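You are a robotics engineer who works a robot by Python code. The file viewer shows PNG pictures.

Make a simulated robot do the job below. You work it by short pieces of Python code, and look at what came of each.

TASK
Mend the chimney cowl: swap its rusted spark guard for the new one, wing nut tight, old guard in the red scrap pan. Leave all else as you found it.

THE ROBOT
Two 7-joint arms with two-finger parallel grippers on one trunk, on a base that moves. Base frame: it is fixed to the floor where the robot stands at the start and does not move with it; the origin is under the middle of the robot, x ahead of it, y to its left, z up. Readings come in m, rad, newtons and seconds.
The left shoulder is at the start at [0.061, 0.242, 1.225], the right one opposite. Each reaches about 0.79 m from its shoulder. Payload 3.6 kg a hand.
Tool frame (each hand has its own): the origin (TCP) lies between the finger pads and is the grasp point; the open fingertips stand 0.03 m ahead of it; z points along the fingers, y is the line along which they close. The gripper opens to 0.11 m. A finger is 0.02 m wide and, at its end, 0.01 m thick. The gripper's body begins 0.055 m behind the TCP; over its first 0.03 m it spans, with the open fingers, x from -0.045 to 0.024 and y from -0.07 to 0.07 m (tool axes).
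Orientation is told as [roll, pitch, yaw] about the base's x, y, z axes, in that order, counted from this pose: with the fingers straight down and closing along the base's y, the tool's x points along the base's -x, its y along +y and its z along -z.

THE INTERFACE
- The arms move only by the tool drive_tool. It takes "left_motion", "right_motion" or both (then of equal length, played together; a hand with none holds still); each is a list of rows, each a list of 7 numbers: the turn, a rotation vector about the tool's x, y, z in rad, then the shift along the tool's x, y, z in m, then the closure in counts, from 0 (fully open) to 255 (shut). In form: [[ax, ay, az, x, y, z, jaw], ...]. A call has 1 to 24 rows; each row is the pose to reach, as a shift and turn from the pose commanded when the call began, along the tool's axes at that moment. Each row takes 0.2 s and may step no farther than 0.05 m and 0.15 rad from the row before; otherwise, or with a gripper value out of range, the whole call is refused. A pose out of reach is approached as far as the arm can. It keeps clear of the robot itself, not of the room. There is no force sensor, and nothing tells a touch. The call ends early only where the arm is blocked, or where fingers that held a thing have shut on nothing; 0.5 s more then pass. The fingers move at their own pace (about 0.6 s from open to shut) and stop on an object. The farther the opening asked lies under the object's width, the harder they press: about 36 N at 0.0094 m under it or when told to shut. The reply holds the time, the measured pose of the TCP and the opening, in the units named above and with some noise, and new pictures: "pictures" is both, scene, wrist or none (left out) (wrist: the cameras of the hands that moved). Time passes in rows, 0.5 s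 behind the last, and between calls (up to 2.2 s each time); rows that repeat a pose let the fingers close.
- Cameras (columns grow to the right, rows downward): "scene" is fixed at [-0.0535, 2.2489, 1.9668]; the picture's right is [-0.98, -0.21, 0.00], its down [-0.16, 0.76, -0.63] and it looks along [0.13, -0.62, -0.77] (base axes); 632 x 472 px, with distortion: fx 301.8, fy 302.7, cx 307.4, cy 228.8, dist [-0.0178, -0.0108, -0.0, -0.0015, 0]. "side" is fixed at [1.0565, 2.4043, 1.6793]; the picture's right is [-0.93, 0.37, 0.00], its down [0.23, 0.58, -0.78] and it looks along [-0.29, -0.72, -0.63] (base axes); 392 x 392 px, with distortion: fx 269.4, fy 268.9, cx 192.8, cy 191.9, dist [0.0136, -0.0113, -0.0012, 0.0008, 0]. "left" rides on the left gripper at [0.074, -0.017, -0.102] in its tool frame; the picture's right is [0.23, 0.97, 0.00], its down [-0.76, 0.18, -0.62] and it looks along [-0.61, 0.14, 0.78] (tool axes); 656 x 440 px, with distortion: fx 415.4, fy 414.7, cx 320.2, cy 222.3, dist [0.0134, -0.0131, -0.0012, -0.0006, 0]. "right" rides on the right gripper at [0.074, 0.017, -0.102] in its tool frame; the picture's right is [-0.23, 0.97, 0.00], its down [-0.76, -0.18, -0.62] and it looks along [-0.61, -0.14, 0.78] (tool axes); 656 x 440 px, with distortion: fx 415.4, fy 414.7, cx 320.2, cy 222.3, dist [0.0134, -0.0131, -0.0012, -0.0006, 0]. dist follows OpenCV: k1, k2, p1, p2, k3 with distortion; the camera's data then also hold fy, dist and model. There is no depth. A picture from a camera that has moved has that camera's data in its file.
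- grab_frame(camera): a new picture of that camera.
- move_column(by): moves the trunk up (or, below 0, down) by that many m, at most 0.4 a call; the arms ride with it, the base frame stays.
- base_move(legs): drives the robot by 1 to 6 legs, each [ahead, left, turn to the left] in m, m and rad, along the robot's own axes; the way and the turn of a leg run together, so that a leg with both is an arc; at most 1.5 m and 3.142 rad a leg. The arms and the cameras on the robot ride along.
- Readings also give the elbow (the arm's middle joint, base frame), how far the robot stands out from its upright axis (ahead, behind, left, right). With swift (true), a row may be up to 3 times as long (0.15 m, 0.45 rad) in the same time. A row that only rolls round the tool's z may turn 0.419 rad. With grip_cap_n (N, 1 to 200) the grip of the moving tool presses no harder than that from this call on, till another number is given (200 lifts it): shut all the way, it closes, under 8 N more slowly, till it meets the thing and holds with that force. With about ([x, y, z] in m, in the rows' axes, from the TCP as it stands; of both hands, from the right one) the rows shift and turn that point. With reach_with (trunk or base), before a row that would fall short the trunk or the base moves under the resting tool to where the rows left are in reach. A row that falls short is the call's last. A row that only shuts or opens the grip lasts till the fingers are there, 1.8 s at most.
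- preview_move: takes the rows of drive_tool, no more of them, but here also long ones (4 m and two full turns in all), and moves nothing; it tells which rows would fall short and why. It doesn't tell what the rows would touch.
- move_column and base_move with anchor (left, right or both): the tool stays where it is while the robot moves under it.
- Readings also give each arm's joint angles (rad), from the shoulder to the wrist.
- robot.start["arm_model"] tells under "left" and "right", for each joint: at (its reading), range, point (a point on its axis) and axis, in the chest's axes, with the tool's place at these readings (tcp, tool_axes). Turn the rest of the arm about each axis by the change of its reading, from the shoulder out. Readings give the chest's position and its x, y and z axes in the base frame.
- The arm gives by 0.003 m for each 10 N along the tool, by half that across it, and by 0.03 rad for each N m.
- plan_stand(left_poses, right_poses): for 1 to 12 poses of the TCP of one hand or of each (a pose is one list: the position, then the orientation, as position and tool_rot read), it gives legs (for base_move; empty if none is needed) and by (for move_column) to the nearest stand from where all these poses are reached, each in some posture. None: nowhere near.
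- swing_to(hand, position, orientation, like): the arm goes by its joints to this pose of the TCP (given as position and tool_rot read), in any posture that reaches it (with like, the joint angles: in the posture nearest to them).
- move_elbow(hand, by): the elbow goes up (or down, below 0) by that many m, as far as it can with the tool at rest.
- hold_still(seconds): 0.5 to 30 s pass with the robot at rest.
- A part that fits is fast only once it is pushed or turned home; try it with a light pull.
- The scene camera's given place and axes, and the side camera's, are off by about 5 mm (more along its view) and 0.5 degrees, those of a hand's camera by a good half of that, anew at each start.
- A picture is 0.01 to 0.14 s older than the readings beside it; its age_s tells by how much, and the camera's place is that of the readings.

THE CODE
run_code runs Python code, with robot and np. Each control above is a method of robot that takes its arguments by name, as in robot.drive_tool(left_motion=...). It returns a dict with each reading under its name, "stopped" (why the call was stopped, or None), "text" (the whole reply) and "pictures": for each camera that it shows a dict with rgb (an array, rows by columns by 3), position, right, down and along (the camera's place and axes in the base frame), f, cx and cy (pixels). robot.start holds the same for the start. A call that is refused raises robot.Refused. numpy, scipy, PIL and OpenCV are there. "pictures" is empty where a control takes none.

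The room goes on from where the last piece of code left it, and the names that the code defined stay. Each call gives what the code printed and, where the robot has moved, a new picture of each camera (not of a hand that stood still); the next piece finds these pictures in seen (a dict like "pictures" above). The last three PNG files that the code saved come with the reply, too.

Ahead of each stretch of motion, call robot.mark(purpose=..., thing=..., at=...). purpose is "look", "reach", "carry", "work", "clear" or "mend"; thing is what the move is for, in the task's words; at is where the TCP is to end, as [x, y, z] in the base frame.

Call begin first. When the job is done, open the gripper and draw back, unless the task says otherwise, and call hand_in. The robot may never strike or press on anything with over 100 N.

Request:
begin()

```text
The code runs in /workdir/runs/start0.
time: 0.0
left_position: [0.3097, 0.1609, 1.1832]
left_tool_rot: [-0.002, 0.001, 0.0]
left_gripper_width: 0.11
left_joint angles: [2.044, 0.789, -1.367, 2.293, -1.817, 2.15, -2.314]
left_elbow: [0.2831, 0.4426, 1.3153]
right_position: [0.3868, -0.1406, 1.1395]
right_tool_rot: [0.0, 0.002, 0.0]
right_gripper_width: 0.1101
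right_joint angles: [2.162, 0.675, -1.766, 2.072, -1.758, 1.806, -2.363]
right_elbow: [0.2946, -0.4152, 1.3391]
trunk travel left (down, up): [-0.34, 0.423]
robot x, y, heading: [0.0018, 0.001, -0.001]
stands out: [0.446, 0.27, 0.51, 0.481]
chest position: [0.0409, 0.0007, 1.2275]
chest axes: [[0.9935, 0.0, -0.1142], [0.0, 1.0, 0.0], [0.1142, 0.0, 0.9935]]
at 0 s; pictures: scene, right, left, side
```

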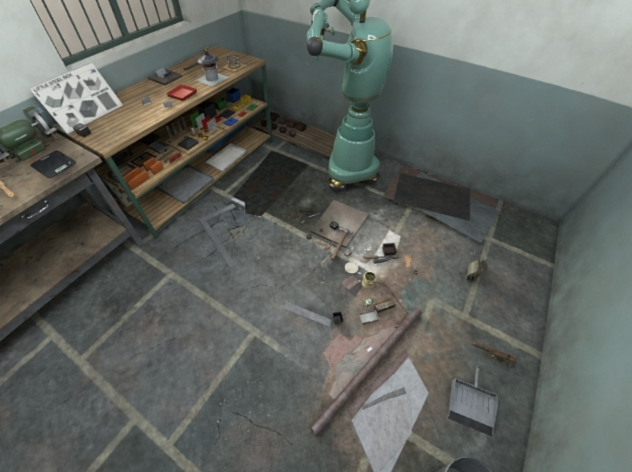

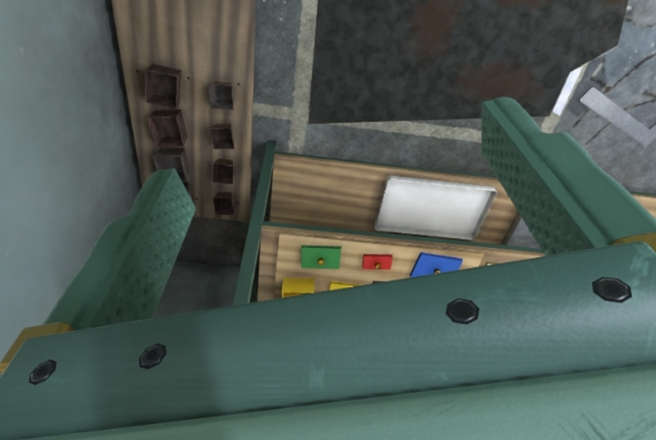

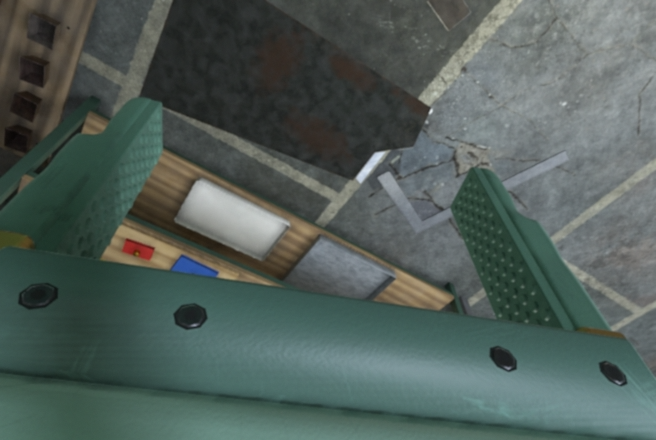

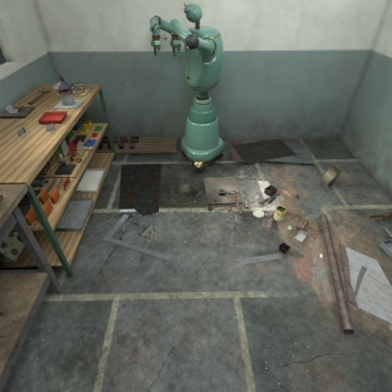

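```python
from PIL import Image
import cv2, json
S=robot.start
print(S.keys())
for k,v in S['pictures'].items():
    print(k,{a:(b if a!='rgb' else b.shape) for a,b in v.items()})
def crop(p,box,s,name):
    im=Image.fromarray(p['rgb'] if isinstance(p,dict) else p).crop(box)
    im=im.resize((int(im.width*s),int(im.height*s)),Image.BICUBIC); im.save(name)
crop(S['pictures']['scene'],(130,30,280,130),7,'a.png')
crop(S['pictures']['side'],(0,60,120,150),8,'b.png')
print(json.dumps(S['arm_model'],default=str))
```

```text
dict_keys(['stopped', 'text', 'time', 'left_position', 'left_tool_rot', 'left_gripper_width', 'left_joint angles', 'left_elbow', 'right_position', 'right_tool_rot', 'right_gripper_width', 'right_joint angles', 'right_elbow', 'trunk travel left (down, up)', 'robot x, y, heading', 'stands out', 'chest position', 'chest axes', 'pictures', 'arm_model'])
scene {'position': array([-0.0535,  2.2489,  1.9668]), 'right': array([-0.9781, -0.2082,  0.    ]), 'down': array([-0.1613,  0.7579, -0.6322]), 'along': array([ 0.1316, -0.6183, -0.7748]), 'f': 301.8, 'cx': 307.4, 'cy': 228.8, 'fy': 302.7, 'dist': array([-0.0178, -0.0108, -0.    , -0.0015,  0.    ]), 'model': 'radial', 'age_s': 0.119, 'rgb': (472, 632, 3)}
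right {'position': array([ 0.3142, -0.1233,  1.2407]), 'right': array([ 0.2244,  0.9745, -0.0014]), 'down': array([ 0.7629, -0.1748,  0.6224]), 'along': array([ 0.6063, -0.1407, -0.7827]), 'f': 415.4, 'cx': 320.2, 'cy': 222.3, 'fy': 414.7, 'dist': array([ 0.0134, -0.0131, -0.0012, -0.0006,  0.    ]), 'model': 'radial', 'age_s': 0.029, 'rgb': (440, 656, 3)}
left {'position': array([0.2388, 0.1435, 1.2868]), 'right': array([-2.291e-01,  9.734e-01, -7.000e-04]), 'down': array([0.7622, 0.1798, 0.6219]), 'along': array([ 0.6055,  0.142 , -0.7831]), 'f': 415.4, 'cx': 320.2, 'cy': 222.3, 'fy': 414.7, 'dist': array([ 0.0134, -0.0131, -0.0012, -0.0006,  0.    ]), 'model': 'radial', 'age_s': 0.04, 'rgb': (440, 656, 3)}
side {'position': array([1.0565, 2.4043, 1.6793]), 'right': array([-0.9283,  0.3719,  0.    ]), 'down': array([ 0.2332,  0.582 , -0.779 ]), 'along': array([-0.2897, -0.7231, -0.627 ]), 'f': 269.4, 'cx': 192.8, 'cy': 191.9, 'fy': 268.9, 'dist': array([ 0.0136, -0.0113, -0.0012,  0.0008,  0.    ]), 'model': 'radial', 'age_s': 0.074, 'rgb': (392, 392, 3)}
{"left": {"at": [2.04378, 0.78941, -1.36729, 2.29336, -1.81759, 2.1499, -2.31413], "range": [[-1.15192, 2.96706], [-0.40143, 2.56563], [-2.56563, 2.56563], [0.03491, 2.51327], [-2.86234, 2.86234], [-2.86234, 2.86234], [-3.00197, 3.00197]], "point": [[0.0194, 0.1737, 0.0002], [0.0194, 0.2417, 0.0002], [0.0781, 0.3081, 0.0303], [0.2303, 0.4431, 0.1149], [0.2524, 0.3543, 0.1463], [0.2486, 0.1611, 0.1777], [0.2548, 0.161, 0.123]], "axis": [[0.0, -1.0, 0.0], [-0.4559, 0.0, 0.89], [-0.6268, -0.7099, -0.3211], [0.5742, -0.1423, -0.8063], [0.0195, 0.9869, -0.1603], [0.5755, 0.5878, 0.5685], [-0.1137, 0.0013, 0.9935]], "slides": [false, false, false, false, false, false, false], "tcp": [0.2702, 0.1608, -0.0111], "tool_axes": [[-0.9935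, -0.0019, -0.1137], [-0.0017, 1.0, -0.0015], [0.1137, -0.0013, -0.9935]]}, "right": {"at": [2.16229, 0.67597, -1.76592, 2.07136, -1.75807, 1.80572, -2.363], "range": [[-1.15192, 2.96706], [-0.40143, 2.56563], [-2.56563, 2.56563], [0.03491, 2.51327], [-2.86234, 2.86234], [-2.86234, 2.86234], [-3.00197, 3.00197]], "point": [[0.0194, -0.1737, 0.0002], [0.0194, -0.2417, 0.0002], [0.08, -0.3003, 0.041], [0.2394, -0.4146, 0.1413], [0.2859, -0.3303, 0.1504], [0.3311, -0.1401, 0.1407], [0.3374, -0.14, 0.0861]], "axis": [[0.0, -1.0, 0.0], [0.558, 0.0, -0.8299], [0.6474, -0.6256, 0.4353], [-0.4468, 0.1512, 0.8818], [0.231, 0.9717, -0.0496], [-0.5478, 0.6161, -0.566], [0.1136, 0.0001, -0.9935]], "slides": [false, false, false, false, false, false, false], "tcp": [0.3527, -0.14, -0.0481], "tool_axes": [[-0.9935, -0.0007, -0.1136], [-0.0007, 1.0, 0.0001], [0.1136, 0.0001, -0.9935]]}}
at 0 s; pictures: a.png, b.png
```

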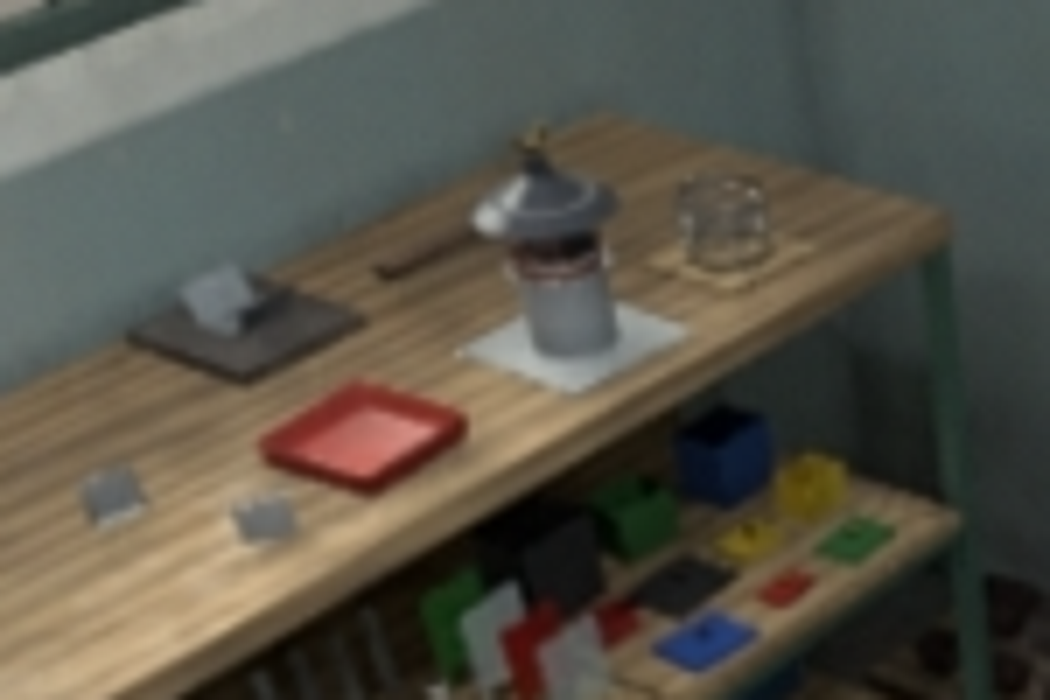

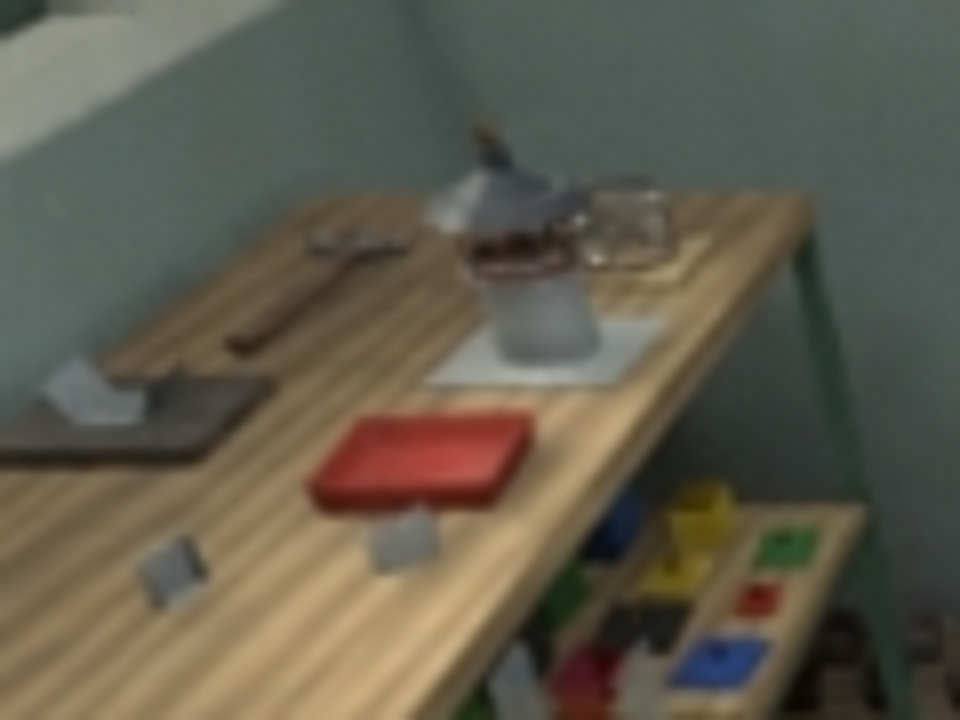

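```python
from scipy.spatial.transform import Rotation as Rot
def Kd(p): return np.array([[p['f'],0,p['cx']],[0,p['fy'],p['cy']],[0,0,1.]]),np.array(p['dist'],float)
def Rc(p):
    M=np.array([p['right'],p['down'],p['along']],float)
    u,s,vt=np.linalg.svd(M); return u@vt
def ray(p,uv):
    K,d=Kd(p)
    x=cv2.undistortPoints(np.array([[uv]],float),K,d)[0,0]
    v=Rc(p).T@np.array([x[0],x[1],1]); return np.array(p['position'],float),v/np.linalg.norm(v)
def proj(p,X):
    K,d=Kd(p); X=np.atleast_2d(np.array(X,float))
    c=(X-p['position'])@Rc(p).T
    return cv2.projectPoints(c,np.zeros(3),np.zeros(3),K,d)[0][:,0]
def tri(obs):
    A=np.zeros((3,3));b=np.zeros(3)
    for p,uv in obs:
        o,v=ray(p,uv);M=np.eye(3)-np.outer(v,v);A+=M;b+=M@o
    X=np.linalg.solve(A,b)
    return X,[np.round(proj(p,X)[0]-uv,1) for p,uv in obs]
def onz(p,uv,z):
    o,v=ray(p,uv);return o+v*(z-o[2])/v[2]
np.set_printoptions(precision=4,suppress=True)
sc=S['pictures']['scene'];sd=S['pictures']['side']
A=lambda x,y:(130+(x+.5)/7-.5,30+(y+.5)/7-.5)
B=lambda x,y:((x+.5)/8-.5,60+(y+.5)/8-.5)
for n,a,b in [('nut',(535,138),(485,130)),('table corner',(950,210),(812,195)),('new guard',(725,222),(628,225)),('plate c1',(578,392),(615,386)),('plate c2',(460,350),(425,383)),('plate c3',(690,331),(668,319)),('pan',(365,430),(425,455)),('back corner',(605,113),(318,198)),('pan c',(467,420),(532,413)),('pan c',(372,478),(492,487)),('pan c',(260,445),(310,485)),('pan c',(355,381),(362,417))]:
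    print(n,tri([(sc,A(*a)),(sd,B(*b))]))
def avg(cam,n=8):
    fr=[robot.grab_frame(camera=cam) for i in range(n)]
    fr=[f['pictures'][cam] if 'pictures' in f else f for f in fr]
    p=dict(fr[-1]);p['rgb']=np.mean([f['rgb'] for f in fr],0).round().astype(np.uint8)
    for k in ['position','right','down','along']: p[k]=np.mean([f[k] for f in fr],0)
    return p
g=robot.grab_frame(camera='scene');print(g.keys(),g['text'])
```

```text
nut (array([1.1932, 0.0154, 1.079 ]), [array([0.2, 0.6]), array([-0.3, -0.6])])
table corner (array([ 0.8828, -0.4007,  0.8676]), [array([0.2, 0.8]), array([-0.3, -0.6])])
new guard (array([ 1.0922, -0.1985,  0.9162]), [array([0.2, 0.7]), array([-0.3, -0.6])])
plate c1 (array([1.1377, 0.1504, 0.8714]), [array([0.3, 0.8]), array([-0.4, -0.7])])
plate c2 (array([1.3087, 0.0843, 0.8738]), [array([0.2, 0.6]), array([-0.4, -0.6])])
plate c3 (array([ 1.0748, -0.0184,  0.8706]), [array([0.2, 0.6]), array([-0.3, -0.5])])
pan (array([1.3037, 0.3104, 0.8905]), [array([0.3, 0.8]), array([-0.5, -0.8])])
back corner (array([ 1.4326, -0.6145,  0.8657]), [array([0.3, 0.9]), array([-0.5, -0.8])])
pan c (array([1.2088, 0.267 , 0.8943]), [array([0.1, 0.2]), array([-0.1, -0.2])])
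pan c (array([1.2498, 0.4014, 0.8893]), [array([0.3, 0.9]), array([-0.5, -0.8])])
pan c (array([1.3919, 0.3688, 0.8977]), [array([0.2, 0.4]), array([-0.3, -0.4])])
pan c (array([1.3534, 0.2295, 0.9016]), [array([0.3, 0.7]), array([-0.4, -0.6])])
dict_keys(['stopped', 'text', 'taken', 'pictures']) taken
at 0 s; pictures: none, as the robot has not moved
```

```python
sc=avg('scene',16);sd=avg('side',16)
def crop(p,box,s,name):
    im=Image.fromarray(p['rgb'] if isinstance(p,dict) else p).crop(box)
    im=im.resize((int(im.width*s),int(im.height*s)),Image.LANCZOS); im.save(name)
crop(sc,(185,40,255,95),14,'a.png')
crop(sd,(45,68,100,115),16,'b.png')
crop(sc,(130,90,430,290),3.5,'c.png')
for uv in [A(950,210),A(110,697),(103,157)]: print(onz(sc,uv,0.868))
for uv in [(269,152),(308,164),(262,214),(232,199),(245,207),(335,130),(325,154),(271,134),(271,140),(155,237),(334,200),(368,212)]: print(uv,onz(sc,uv,0.0))
```

```text
[ 0.8888 -0.4149  0.868 ]
[1.3342 0.7769 0.868 ]
[1.4251 1.0896 0.868 ]
(269, 152) [ 0.8976 -0.2624  0.    ]
(308, 164) [ 0.4515 -0.1539  0.    ]
(262, 214) [ 0.7042  0.599  -0.    ]
(232, 199) [1.0282 0.4797 0.    ]
(245, 207) [0.8781 0.5502 0.    ]
(335, 130) [ 0.2739 -0.8171  0.    ]
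(325, 154) [ 0.3101 -0.3528 -0.    ]
(271, 134) [ 0.9708 -0.5861  0.    ]
(271, 140) [ 0.9381 -0.475   0.    ]
(155, 237) [1.4926 1.0265 0.    ]
(334, 200) [0.1135 0.2981 0.    ]
(368, 212) [-0.2028  0.3815 -0.    ]
at 0 s; pictures: a.png, b.png, c.png
```

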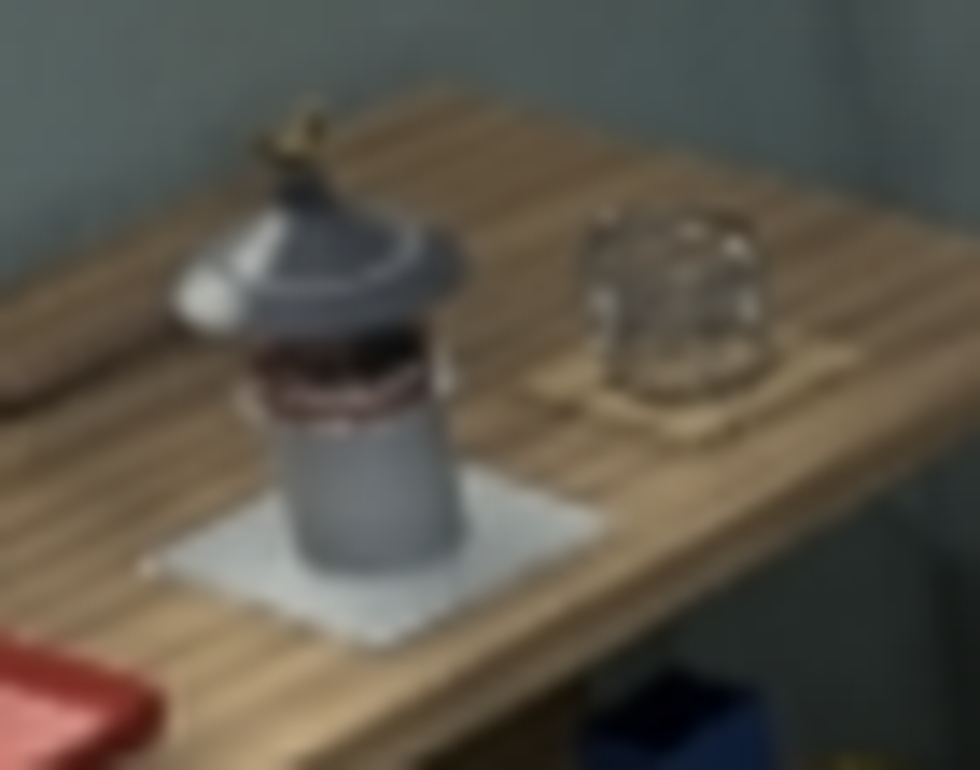

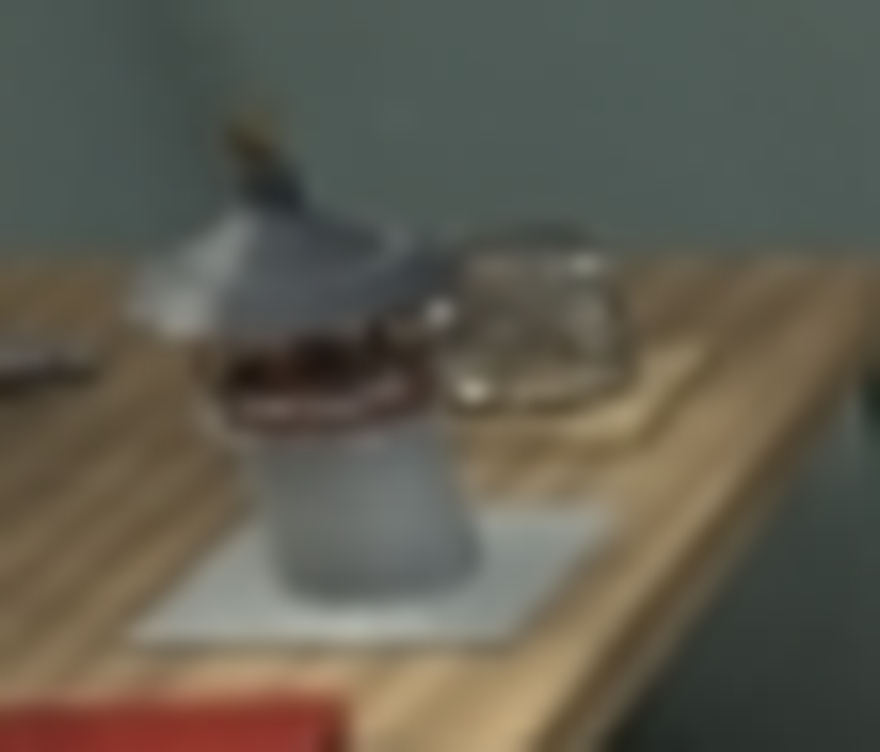

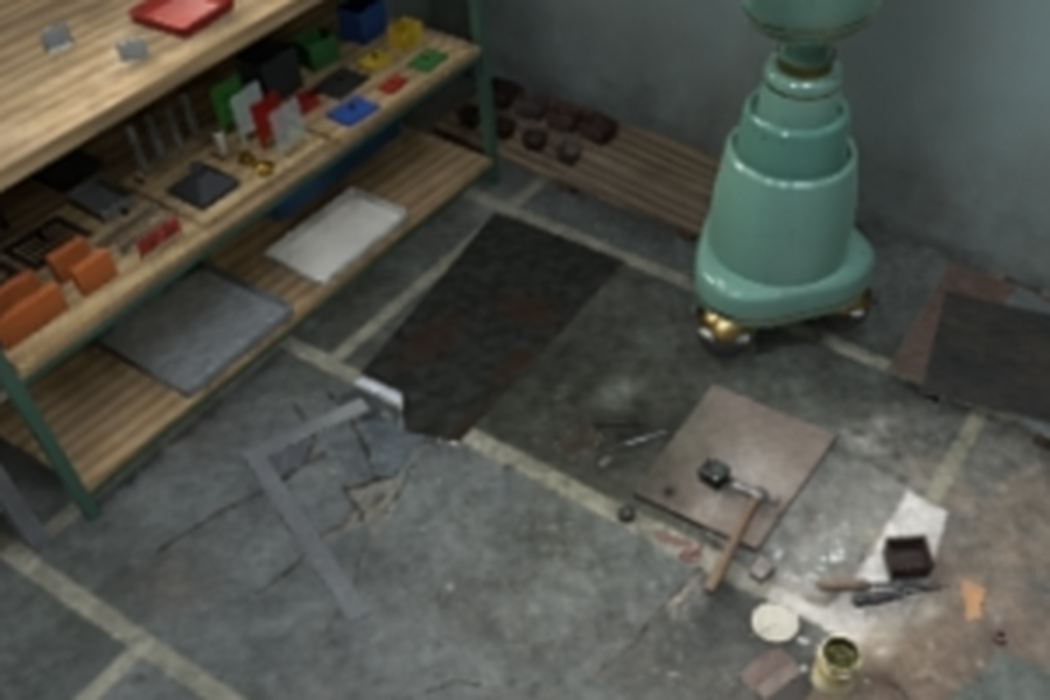

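```python
pl=avg('left',4);pr=avg('right',4)
crop(pl,(300,80,600,260),3.5,'a.png')
crop(pr,(456,0,656,170),5,'b.png')
crop(sd,(90,120,250,270),6,'c.png')
```

```text
at 0 s; pictures: a.png, b.png, c.png
```

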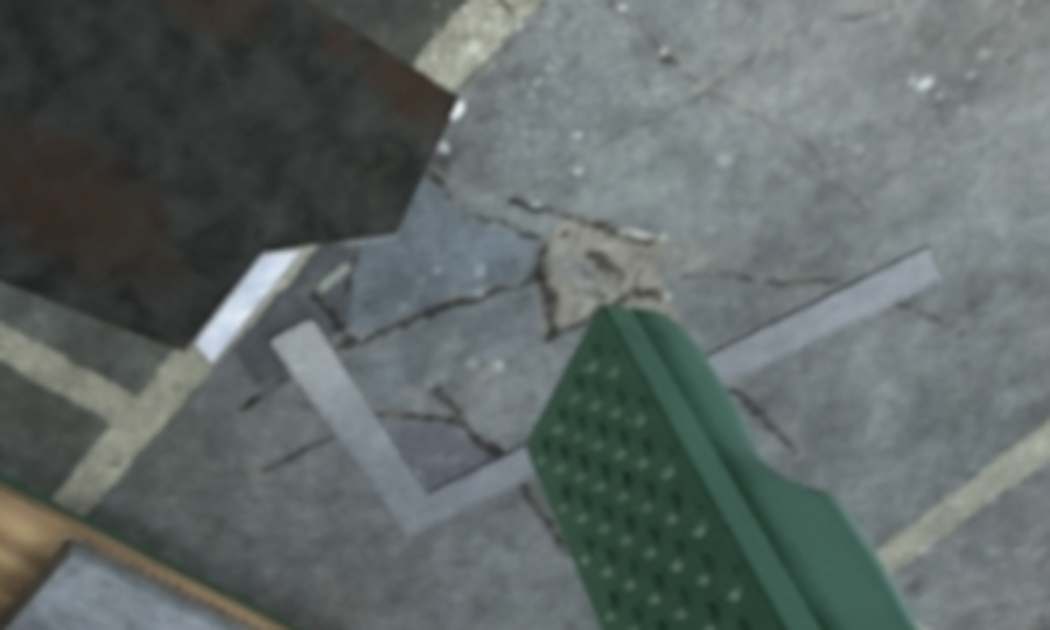

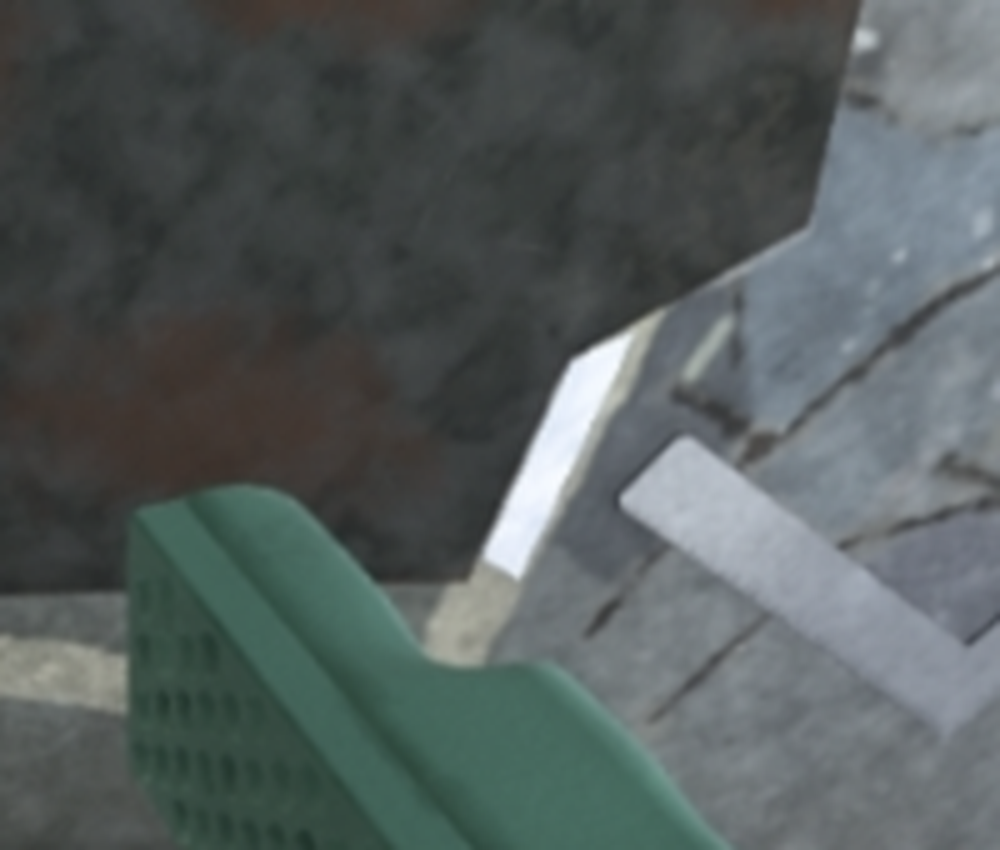

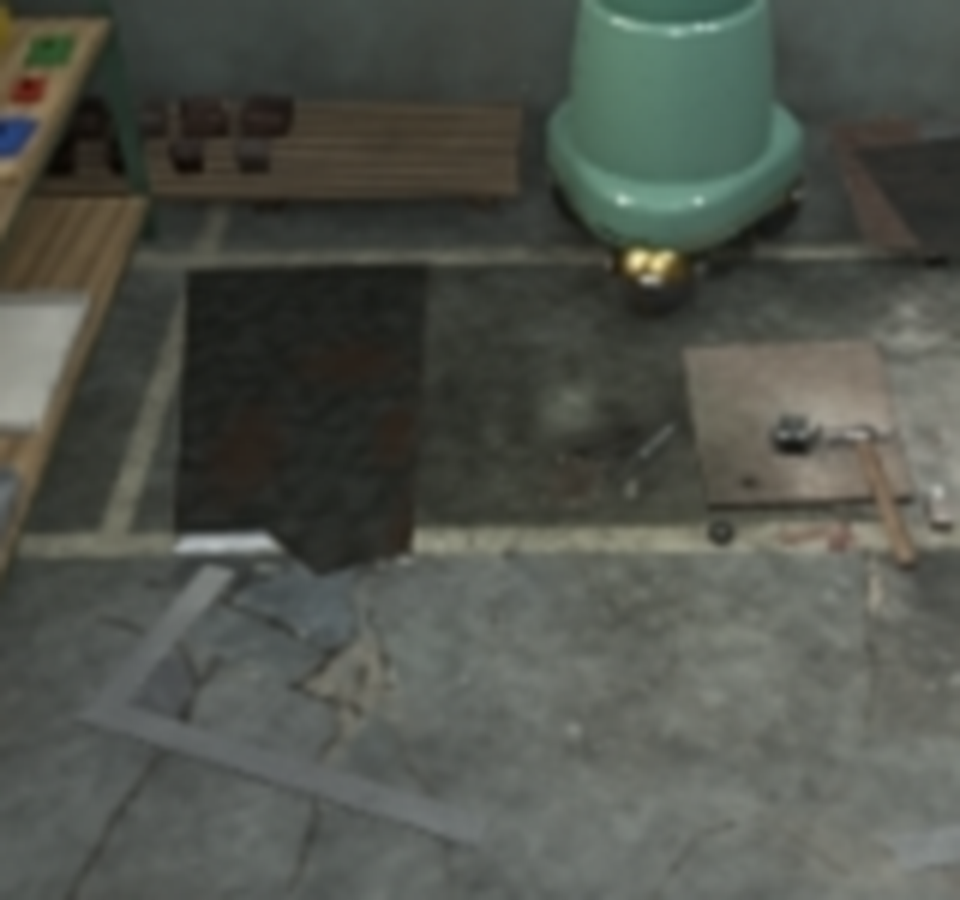

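```python
from scipy.optimize import least_squares
AM=S['arm_model']
R0=np.diag([-1.,1,-1])
def Rtool(rpy): return Rot.from_euler('xyz',rpy).as_matrix()@R0
def rpy_of(R): return Rot.from_matrix(R@R0.T).as_euler('xyz')
def fk(h,q):
    m=AM[h];R=np.eye(3);t=np.zeros(3);pts=[]
    for i in range(7):
        a=np.array(m['axis'][i]);a/=np.linalg.norm(a);p=np.array(m['point'][i])
        pts.append(R@p+t)
        Ri=Rot.from_rotvec(a*(q[i]-m['at'][i])).as_matrix()
        t=R@(p-Ri@p)+t;R=R@Ri
    return R@np.array(m['tcp'])+t,R@np.array(m['tool_axes']).T,np.array(pts)
def ik(h,P,R,cp,cR,q0):
    m=AM[h];lo,hi=np.array(m['range']).T
    Pc=cR.T@(P-cp);Rc_=cR.T@R
    def f(q):
        p,r,_=fk(h,q);return np.r_[(p-Pc)*10,Rot.from_matrix(r@Rc_.T).as_rotvec(),0.01*(q-q0)[:6]]
    s=least_squares(f,np.clip(q0,lo+1e-3,hi-1e-3),bounds=(lo,hi));return s.x,np.linalg.norm(s.fun[:6])
H=-0.362
U=np.array([np.cos(H),np.sin(H),0]);V=np.array([-np.sin(H),np.cos(H),0]);Z=np.array([0,0,1.])
C=np.array([1.192,0.025,0])
cR0=np.array(S['chest axes']).T
for d in [0.48,0.52]:
  for up in [0,0.1]:
    b=C-U*d-V*0.04;Rz=Rot.from_euler('z',H).as_matrix()
    cp=b+Rz@np.array([0.04,0,1.2275+up]);cR=Rz@cR0
    print(d,up,b)
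    for h,P in [('right',C+Z*1.09),('right',C+Z*1.2),('left',C+Z*1.06),('left',C+Z*1.2),('left',C+V*.31+Z*.95),('left',C-V*.244+Z*.94),('right',C-V*.244+Z*.94)]:
        q,e=ik(h,P,Rtool([0,0,H]),cp,cR,np.array(AM[h]['at']));print(h,P,q.round(2),round(e,3))
print(robot.plan_stand(left_poses=[[*(C+Z*1.06),0,0,H],[*(C+V*.31+Z*.95),0,0,H],[*(C-V*.244+Z*.94),0,0,H]],right_poses=[[*(C+Z*1.09),0,0,H]])['text'])
```

```text
0.48 0 [0.7289 0.1576 0.    ]
right [1.192 0.025 1.09 ] [ 1.96  0.03 -1.78  1.32 -1.78  1.74 -2.43] 0.0
right [1.192 0.025 1.2  ] [ 2.17 -0.01 -1.75  1.17 -1.7   1.96 -2.64] 0.0
left [1.192 0.025 1.06 ] [ 1.78  0.3  -1.61  1.56 -2.09  1.89 -2.48] 0.0
left [1.192 0.025 1.2  ] [ 2.05  0.25 -1.56  1.41 -1.97  2.14 -2.7 ] 0.0
left [1.3018 0.3149 0.95  ] [ 1.55  1.05 -1.66  1.69 -2.16  1.64 -2.99] 0.0
left [ 1.1056 -0.2032  0.94  ] [ 1.44 -0.4  -1.57  0.78 -2.26  1.54 -2.39] 0.217
right [ 1.1056 -0.2032  0.94  ] [ 1.75  0.69 -1.96  1.73 -1.99  1.44 -2.52] 0.0
0.48 0.1 [0.7289 0.1576 0.    ]
right [1.192 0.025 1.09 ] [ 1.77  0.02 -1.85  1.33 -1.88  1.58 -2.33] 0.0
right [1.192 0.025 1.2  ] [ 1.98  0.03 -1.78  1.32 -1.78  1.76 -2.45] 0.0
left [1.192 0.025 1.06 ] [ 1.58  0.29 -1.68  1.53 -2.19  1.72 -2.41] 0.0
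left [1.192 0.025 1.2  ] [ 1.85  0.29 -1.59  1.54 -2.05  1.96 -2.53] 0.0
left [1.3018 0.3149 0.95  ] [ 1.34  0.96 -1.67  1.54 -2.17  1.4  -2.92] 0.0
left [ 1.1056 -0.2032  0.94  ] [ 1.21 -0.4  -1.57  0.69 -2.38  1.29 -2.36] 0.306
right [ 1.1056 -0.2032  0.94  ] [ 1.53  0.62 -1.99  1.57 -2.06  1.26 -2.47] 0.0
0.52 0 [0.6915 0.1717 0.    ]
right [1.192 0.025 1.09 ] [ 1.94 -0.04 -1.81  1.1  -1.78  1.78 -2.61] 0.0
right [1.192 0.025 1.2  ] [ 2.14 -0.1  -1.8   0.91 -1.73  2.02 -2.84] 0.0
left [1.192 0.025 1.06 ] [ 1.77  0.24 -1.62  1.36 -2.09  1.89 -2.63] 0.0
left [1.192 0.025 1.2  ] [ 2.05  0.18 -1.6   1.19 -2.    2.15 -2.85] 0.0
left [1.3018 0.3149 0.95  ] [ 1.78  0.9  -1.99  1.49 -1.9   1.46 -3.  ] 0.001
left [ 1.1056 -0.2032  0.94  ] [ 1.45 -0.4  -1.57  0.68 -2.21  1.41 -2.44] 0.314
right [ 1.1056 -0.2032  0.94  ] [ 1.72  0.62 -1.94  1.54 -1.95  1.46 -2.65] 0.0
0.52 0.1 [0.6915 0.1717 0.    ]
right [1.192 0.025 1.09 ] [ 1.75 -0.04 -1.85  1.1  -1.86  1.61 -2.51] 0.0
right [1.192 0.025 1.2  ] [ 1.96 -0.04 -1.8   1.09 -1.78  1.8  -2.62] 0.0
left [1.192 0.025 1.06 ] [ 1.58  0.22 -1.67  1.33 -2.17  1.72 -2.56] 0.0
left [1.192 0.025 1.2  ] [ 1.85  0.23 -1.61  1.34 -2.06  1.96 -2.68] 0.0
left [1.3018 0.3149 0.95  ] [ 1.42  0.84 -1.76  1.33 -2.04  1.36 -3.  ] 0.0
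left [ 1.1056 -0.2032  0.94  ] [ 1.23 -0.4  -1.57  0.6  -2.32  1.15 -2.39] 0.417
right [ 1.1056 -0.2032  0.94  ] [ 1.51  0.54 -1.95  1.37 -1.99  1.28 -2.63] 0.0
legs: [[0.75, 0.075, 0.0], [0.0, 0.0, -0.524]]
by: 0.0
at 0 s; pictures: scene, side
```

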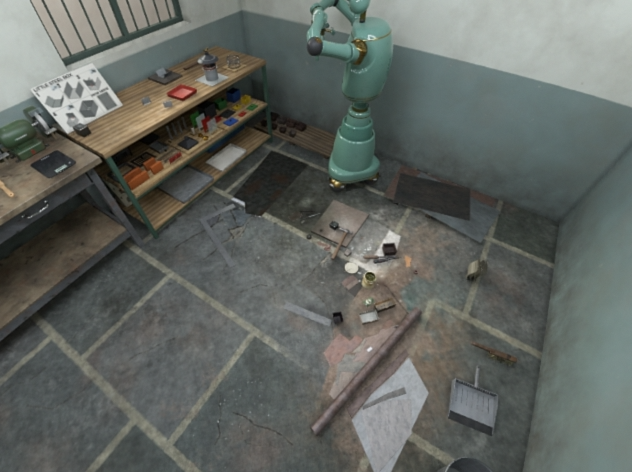

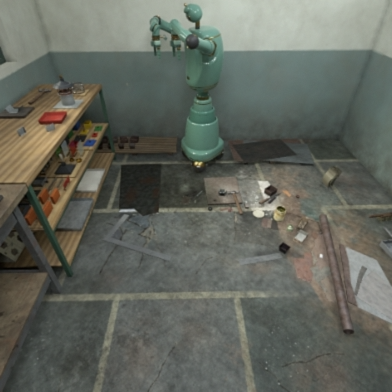

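```python
for d,dv,hh,up in [(0.44,0.11,H,0.1),(0.44,0.11,H,0.05),(0.44,0.07,H-0.1,0.08),(0.42,0.11,H,0.08)]:
    b=C-U*d-V*dv;Rz=Rot.from_euler('z',hh).as_matrix()
    cp=b+Rz@np.array([0.04,0,1.2275+up]);cR=Rz@cR0
    print(d,dv,hh,up,b)
    G=np.array([1.092,-0.1985,0])
    for h,P in [('right',C+Z*1.09),('right',C+Z*1.2),('left',C+Z*1.06),('left',C+Z*1.2),('left',C+V*.31+Z*.95),('left',G+Z*.94),('left',G+Z*1.2)]:
        q,e=ik(h,P,Rtool([0,0,H]),cp,cR,np.array(AM[h]['at']));print(h,P,q.round(2),round(e,3))
# things on the bench in bench axes about the cowl
def uv_(X): d=np.array(X)-C;return np.array([d@U,d@V,X[2]])
for n,a in [('hammer end',(380,272)),('slab',(365,322)),('slab',(245,380)),('slab',(128,340)),('pan',(467,432)),('pan',(372,492)),('pan',(265,458)),('card',(645,265)),('card',(730,292)),('card',(815,245))]: print(n,uv_(onz(sc,A(*a),0.87)))
for uv in [(335,187),(378,180),(330,172)]: print(onz(sc,uv,0.02))
```

```text
0.44 0.11 -0.362 0.1 [0.7416 0.078  0.    ]
right [1.192 0.025 1.09 ] [ 1.77 -0.17 -1.84  1.25 -1.87  1.59 -2.22] 0.0
right [1.192 0.025 1.2  ] [ 1.99 -0.16 -1.75  1.24 -1.76  1.76 -2.34] 0.0
left [1.192 0.025 1.06 ] [ 1.58  0.54 -1.68  1.84 -2.23  1.72 -2.36] 0.0
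left [1.192 0.025 1.2  ] [ 1.86  0.55 -1.58  1.85 -2.05  1.97 -2.48] 0.0
left [1.3018 0.3149 0.95  ] [ 1.4   1.16 -1.8   1.6  -2.07  1.28 -3.  ] 0.0
left [ 1.092  -0.1985  0.94  ] [ 1.32 -0.29 -1.79  0.95 -2.25  1.53 -2.27] 0.0
left [ 1.092  -0.1985  1.2   ] [ 1.87 -0.22 -1.58  1.2  -2.01  1.94 -2.35] 0.0
0.44 0.11 -0.362 0.05 [0.7416 0.078  0.    ]
right [1.192 0.025 1.09 ] [ 1.87 -0.16 -1.79  1.27 -1.82  1.66 -2.26] 0.0
right [1.192 0.025 1.2  ] [ 2.08 -0.17 -1.72  1.18 -1.72  1.86 -2.42] 0.0
left [1.192 0.025 1.06 ] [ 1.68  0.55 -1.65  1.87 -2.17  1.81 -2.39] 0.0
left [1.192 0.025 1.2  ] [ 1.96  0.54 -1.55  1.8  -2.    2.06 -2.55] 0.0
left [1.3018 0.3149 0.95  ] [ 1.7   1.19 -2.04  1.69 -2.    1.33 -3.  ] 0.001
left [ 1.092  -0.1985  0.94  ] [ 1.43 -0.26 -1.76  1.08 -2.22  1.62 -2.25] 0.0
left [ 1.092  -0.1985  1.2   ] [ 1.97 -0.23 -1.55  1.14 -1.97  2.02 -2.43] 0.0
0.44 0.07 -0.46199999999999997 0.08 [0.7557 0.1154 0.    ]
right [1.192 0.025 1.09 ] [ 1.81 -0.17 -1.82  1.29 -1.85  1.61 -2.3 ] 0.0
right [1.192 0.025 1.2  ] [ 2.03 -0.16 -1.73  1.25 -1.74  1.79 -2.43] 0.0
left [1.192 0.025 1.06 ] [ 1.62  0.57 -1.67  1.9  -2.21  1.76 -2.25] 0.0
left [1.192 0.025 1.2  ] [ 1.9   0.57 -1.56  1.88 -2.03  2.01 -2.39] 0.0
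left [1.3018 0.3149 0.95  ] [ 1.4   1.29 -1.77  1.8  -2.14  1.33 -2.86] 0.0
left [ 1.092  -0.1985  0.94  ] [ 1.37 -0.29 -1.77  0.94 -2.22  1.56 -2.22] 0.0
left [ 1.092  -0.1985  1.2   ] [ 1.91 -0.23 -1.58  1.12 -2.    1.97 -2.34] 0.0
0.42 0.11 -0.362 0.08 [0.7603 0.0709 0.    ]
right [1.192 0.025 1.09 ] [ 1.82 -0.15 -1.81  1.35 -1.86  1.61 -2.15] 0.0
right [1.192 0.025 1.2  ] [ 2.03 -0.14 -1.72  1.31 -1.74  1.78 -2.29] 0.0
left [1.192 0.025 1.06 ] [ 1.62  0.57 -1.67  1.94 -2.22  1.76 -2.31] 0.0
left [1.192 0.025 1.2  ] [ 1.9   0.57 -1.55  1.92 -2.02  2.01 -2.45] 0.0
left [1.3018 0.3149 0.95  ] [ 1.39  1.24 -1.74  1.72 -2.13  1.35 -2.99] 0.0
left [ 1.092  -0.1985  0.94  ] [ 1.37 -0.25 -1.79  1.11 -2.26  1.57 -2.18] 0.0
left [ 1.092  -0.1985  1.2   ] [ 1.91 -0.21 -1.56  1.27 -1.99  1.96 -2.3 ] 0.0
hammer end [ 0.3402 -0.0107  0.87  ]
slab [0.2526 0.0922 0.87  ]
slab [0.2575 0.2635 0.87  ]
slab [0.4541 0.2678 0.87  ]
pan [-0.0449  0.2178  0.87  ]
pan [-0.056   0.3622  0.87  ]
pan [0.0969 0.3725 0.87  ]
card [ 0.0812 -0.1931  0.87  ]
card [-0.0555 -0.1915  0.87  ]
card [-0.0555 -0.3453  0.87  ]
[0.1287 0.1473 0.02  ]
[-0.2612 -0.0363  0.02  ]
[ 0.2092 -0.0545  0.02  ]
at 0 s; pictures: none, as the robot has not moved
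```

```python
b=np.array([0.745,0.078]);th=-0.365
al=Rot.from_euler('z',-th/2).as_matrix()[:2,:2]@b/np.sinc(th/2/np.pi)
end=np.r_[b,0]+Rot.from_euler('z',th).apply([0.387,-0.14,1.22])
robot.mark(purpose='reach',thing='wing nut of the chimney cowl',at=end.tolist())
r=robot.move_column(by=0.08);print(r['text'])
r=robot.base_move(legs=[[al[0],al[1],th]]);print(r['text'])
pl=avg('left',6);pr=avg('right',6)
crop(pl,(0,0,656,440),1.6,'a.png');crop(pr,(0,0,656,440),1.6,'b.png')
```

```text
time: 1.7
left_position: [0.309, 0.1601, 1.263]
left_tool_rot: [0.002, -0.004, 0.002]
left_gripper_width: 0.11
left_joint angles: [2.053, 0.787, -1.47, 2.239, -1.803, 2.087, -2.354]
left_elbow: [0.2603, 0.441, 1.4068]
right_position: [0.3877, -0.1407, 1.2176]
right_tool_rot: [0.0, 0.004, 0.0]
right_gripper_width: 0.1101
right_joint angles: [2.075, 0.658, -1.754, 2.0, -1.792, 1.834, -2.421]
right_elbow: [0.2828, -0.413, 1.4142]
trunk travel left (down, up): [-0.42, 0.343]
robot x, y, heading: [0.0018, 0.001, -0.001]
stands out: [0.447, 0.27, 0.507, 0.475]
chest position: [0.0236, -0.0012, 1.3061]
chest axes: [[0.9981, 0.0, -0.0624], [0.0, 1.0, 0.0], [0.0624, 0.0, 0.9981]]
time: 10.1
left_position: [1.0842, 0.1021, 1.2643]
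left_tool_rot: [-0.002, 0.002, -0.389]
left_gripper_width: 0.11
left_joint angles: [2.053, 0.787, -1.47, 2.234, -1.799, 2.089, -2.358]
left_elbow: [1.1459, 0.3827, 1.4067]
right_position: [1.0413, -0.2062, 1.2193]
right_tool_rot: [-0.001, 0.002, -0.39]
right_gripper_width: 0.1101
right_joint angles: [2.077, 0.658, -1.752, 2.0, -1.792, 1.834, -2.423]
right_elbow: [0.8424, -0.4148, 1.4135]
trunk travel left (down, up): [-0.42, 0.343]
robot x, y, heading: [0.7387, 0.072, -0.388]
stands out: [0.446, 0.318, 0.506, 0.476]
chest position: [0.7591, 0.0616, 1.3067]
chest axes: [[0.9232, -0.3793, -0.0622], [0.38, 0.925, 0.0003], [0.0575, -0.0239, 0.9981]]
at 10 s; pictures: scene, right, left, side, a.png, b.png
```

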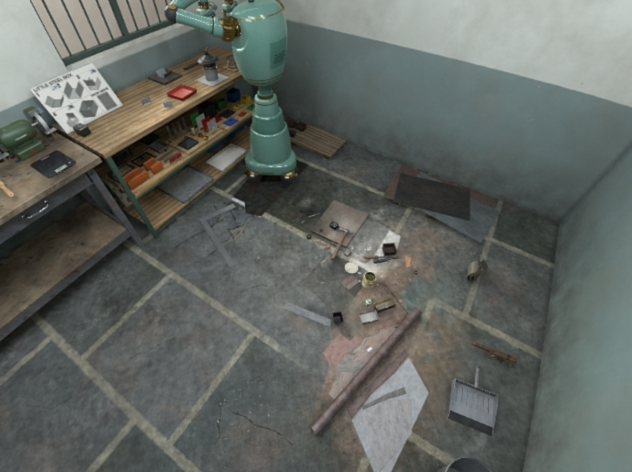

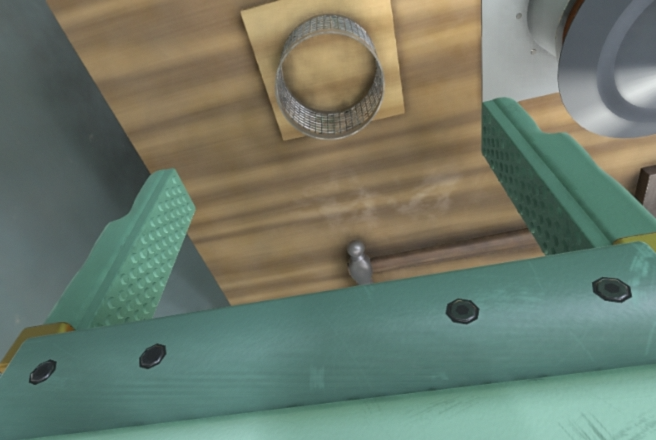

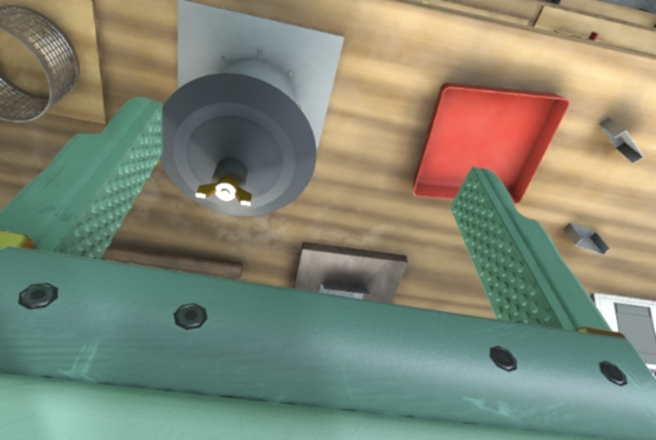

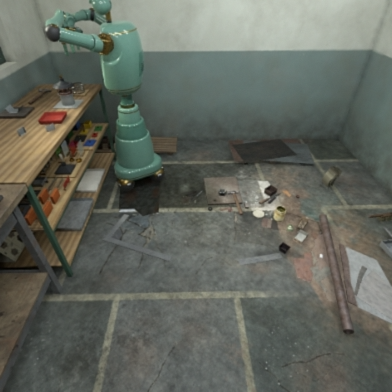

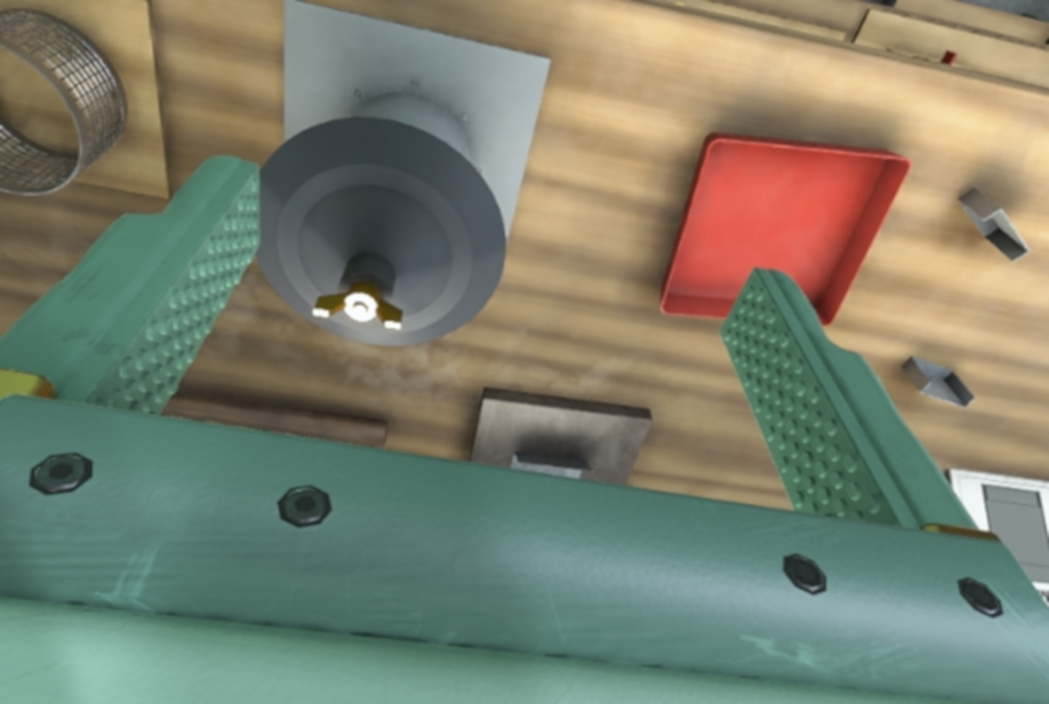

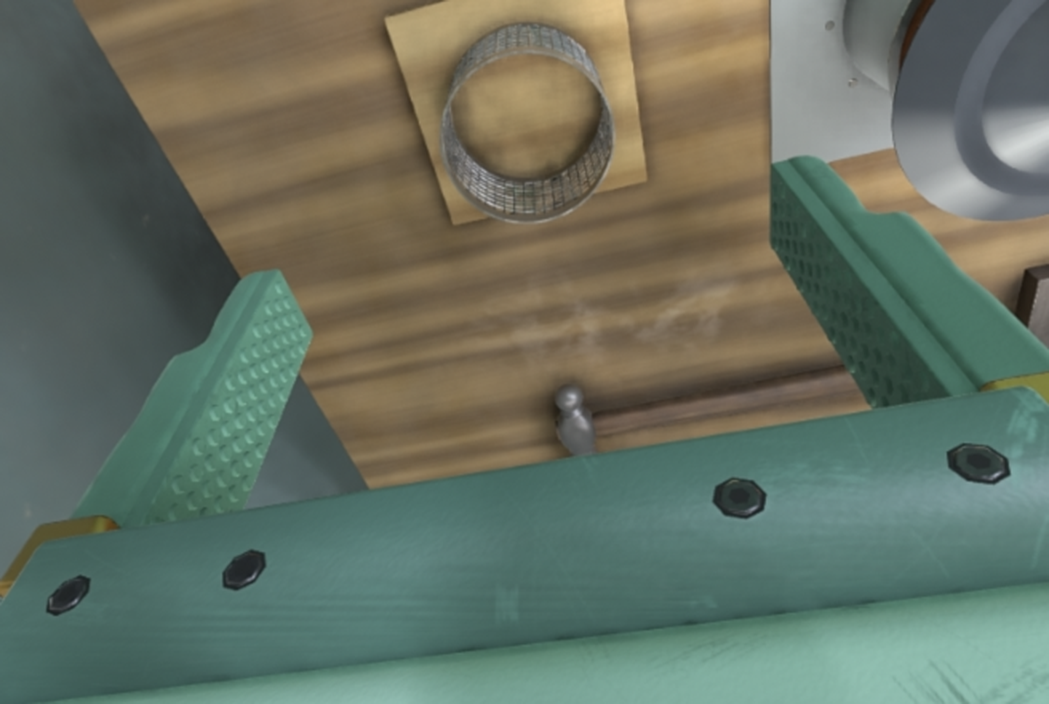

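```python
pl=avg('left',16);pr=avg('right',16)
L0,R0p=pl,pr
crop(pl,(180,140,270,220),11,'a.png');crop(pr,(500,0,656,150),6,'b.png');crop(pr,(230,0,420,150),5.5,'c.png')
fr=[robot.grab_frame(camera='left')['pictures']['left'] for i in range(5)]
for f in fr: print(f['position'],f['along'],f['right'])
print(pl['position'],pr['position'])
```

```text
[1.0119 0.1132 1.366 ] [ 0.6144 -0.1006 -0.7826] [ 0.1602  0.9871 -0.001 ]
[1.0119 0.1132 1.366 ] [ 0.6144 -0.1006 -0.7826] [ 0.1602  0.9871 -0.001 ]
[1.0119 0.1132 1.366 ] [ 0.6144 -0.1006 -0.7826] [ 0.1602  0.9871 -0.001 ]
[1.0119 0.1132 1.366 ] [ 0.6144 -0.1006 -0.7826] [ 0.1602  0.9871 -0.001 ]
[1.0119 0.1132 1.366 ] [ 0.6144 -0.1006 -0.7826] [ 0.1602  0.9871 -0.001 ]
[1.0119 0.1132 1.366 ] [ 0.9806 -0.1633  1.3213]
at 10 s; pictures: a.png, b.png, c.png
```

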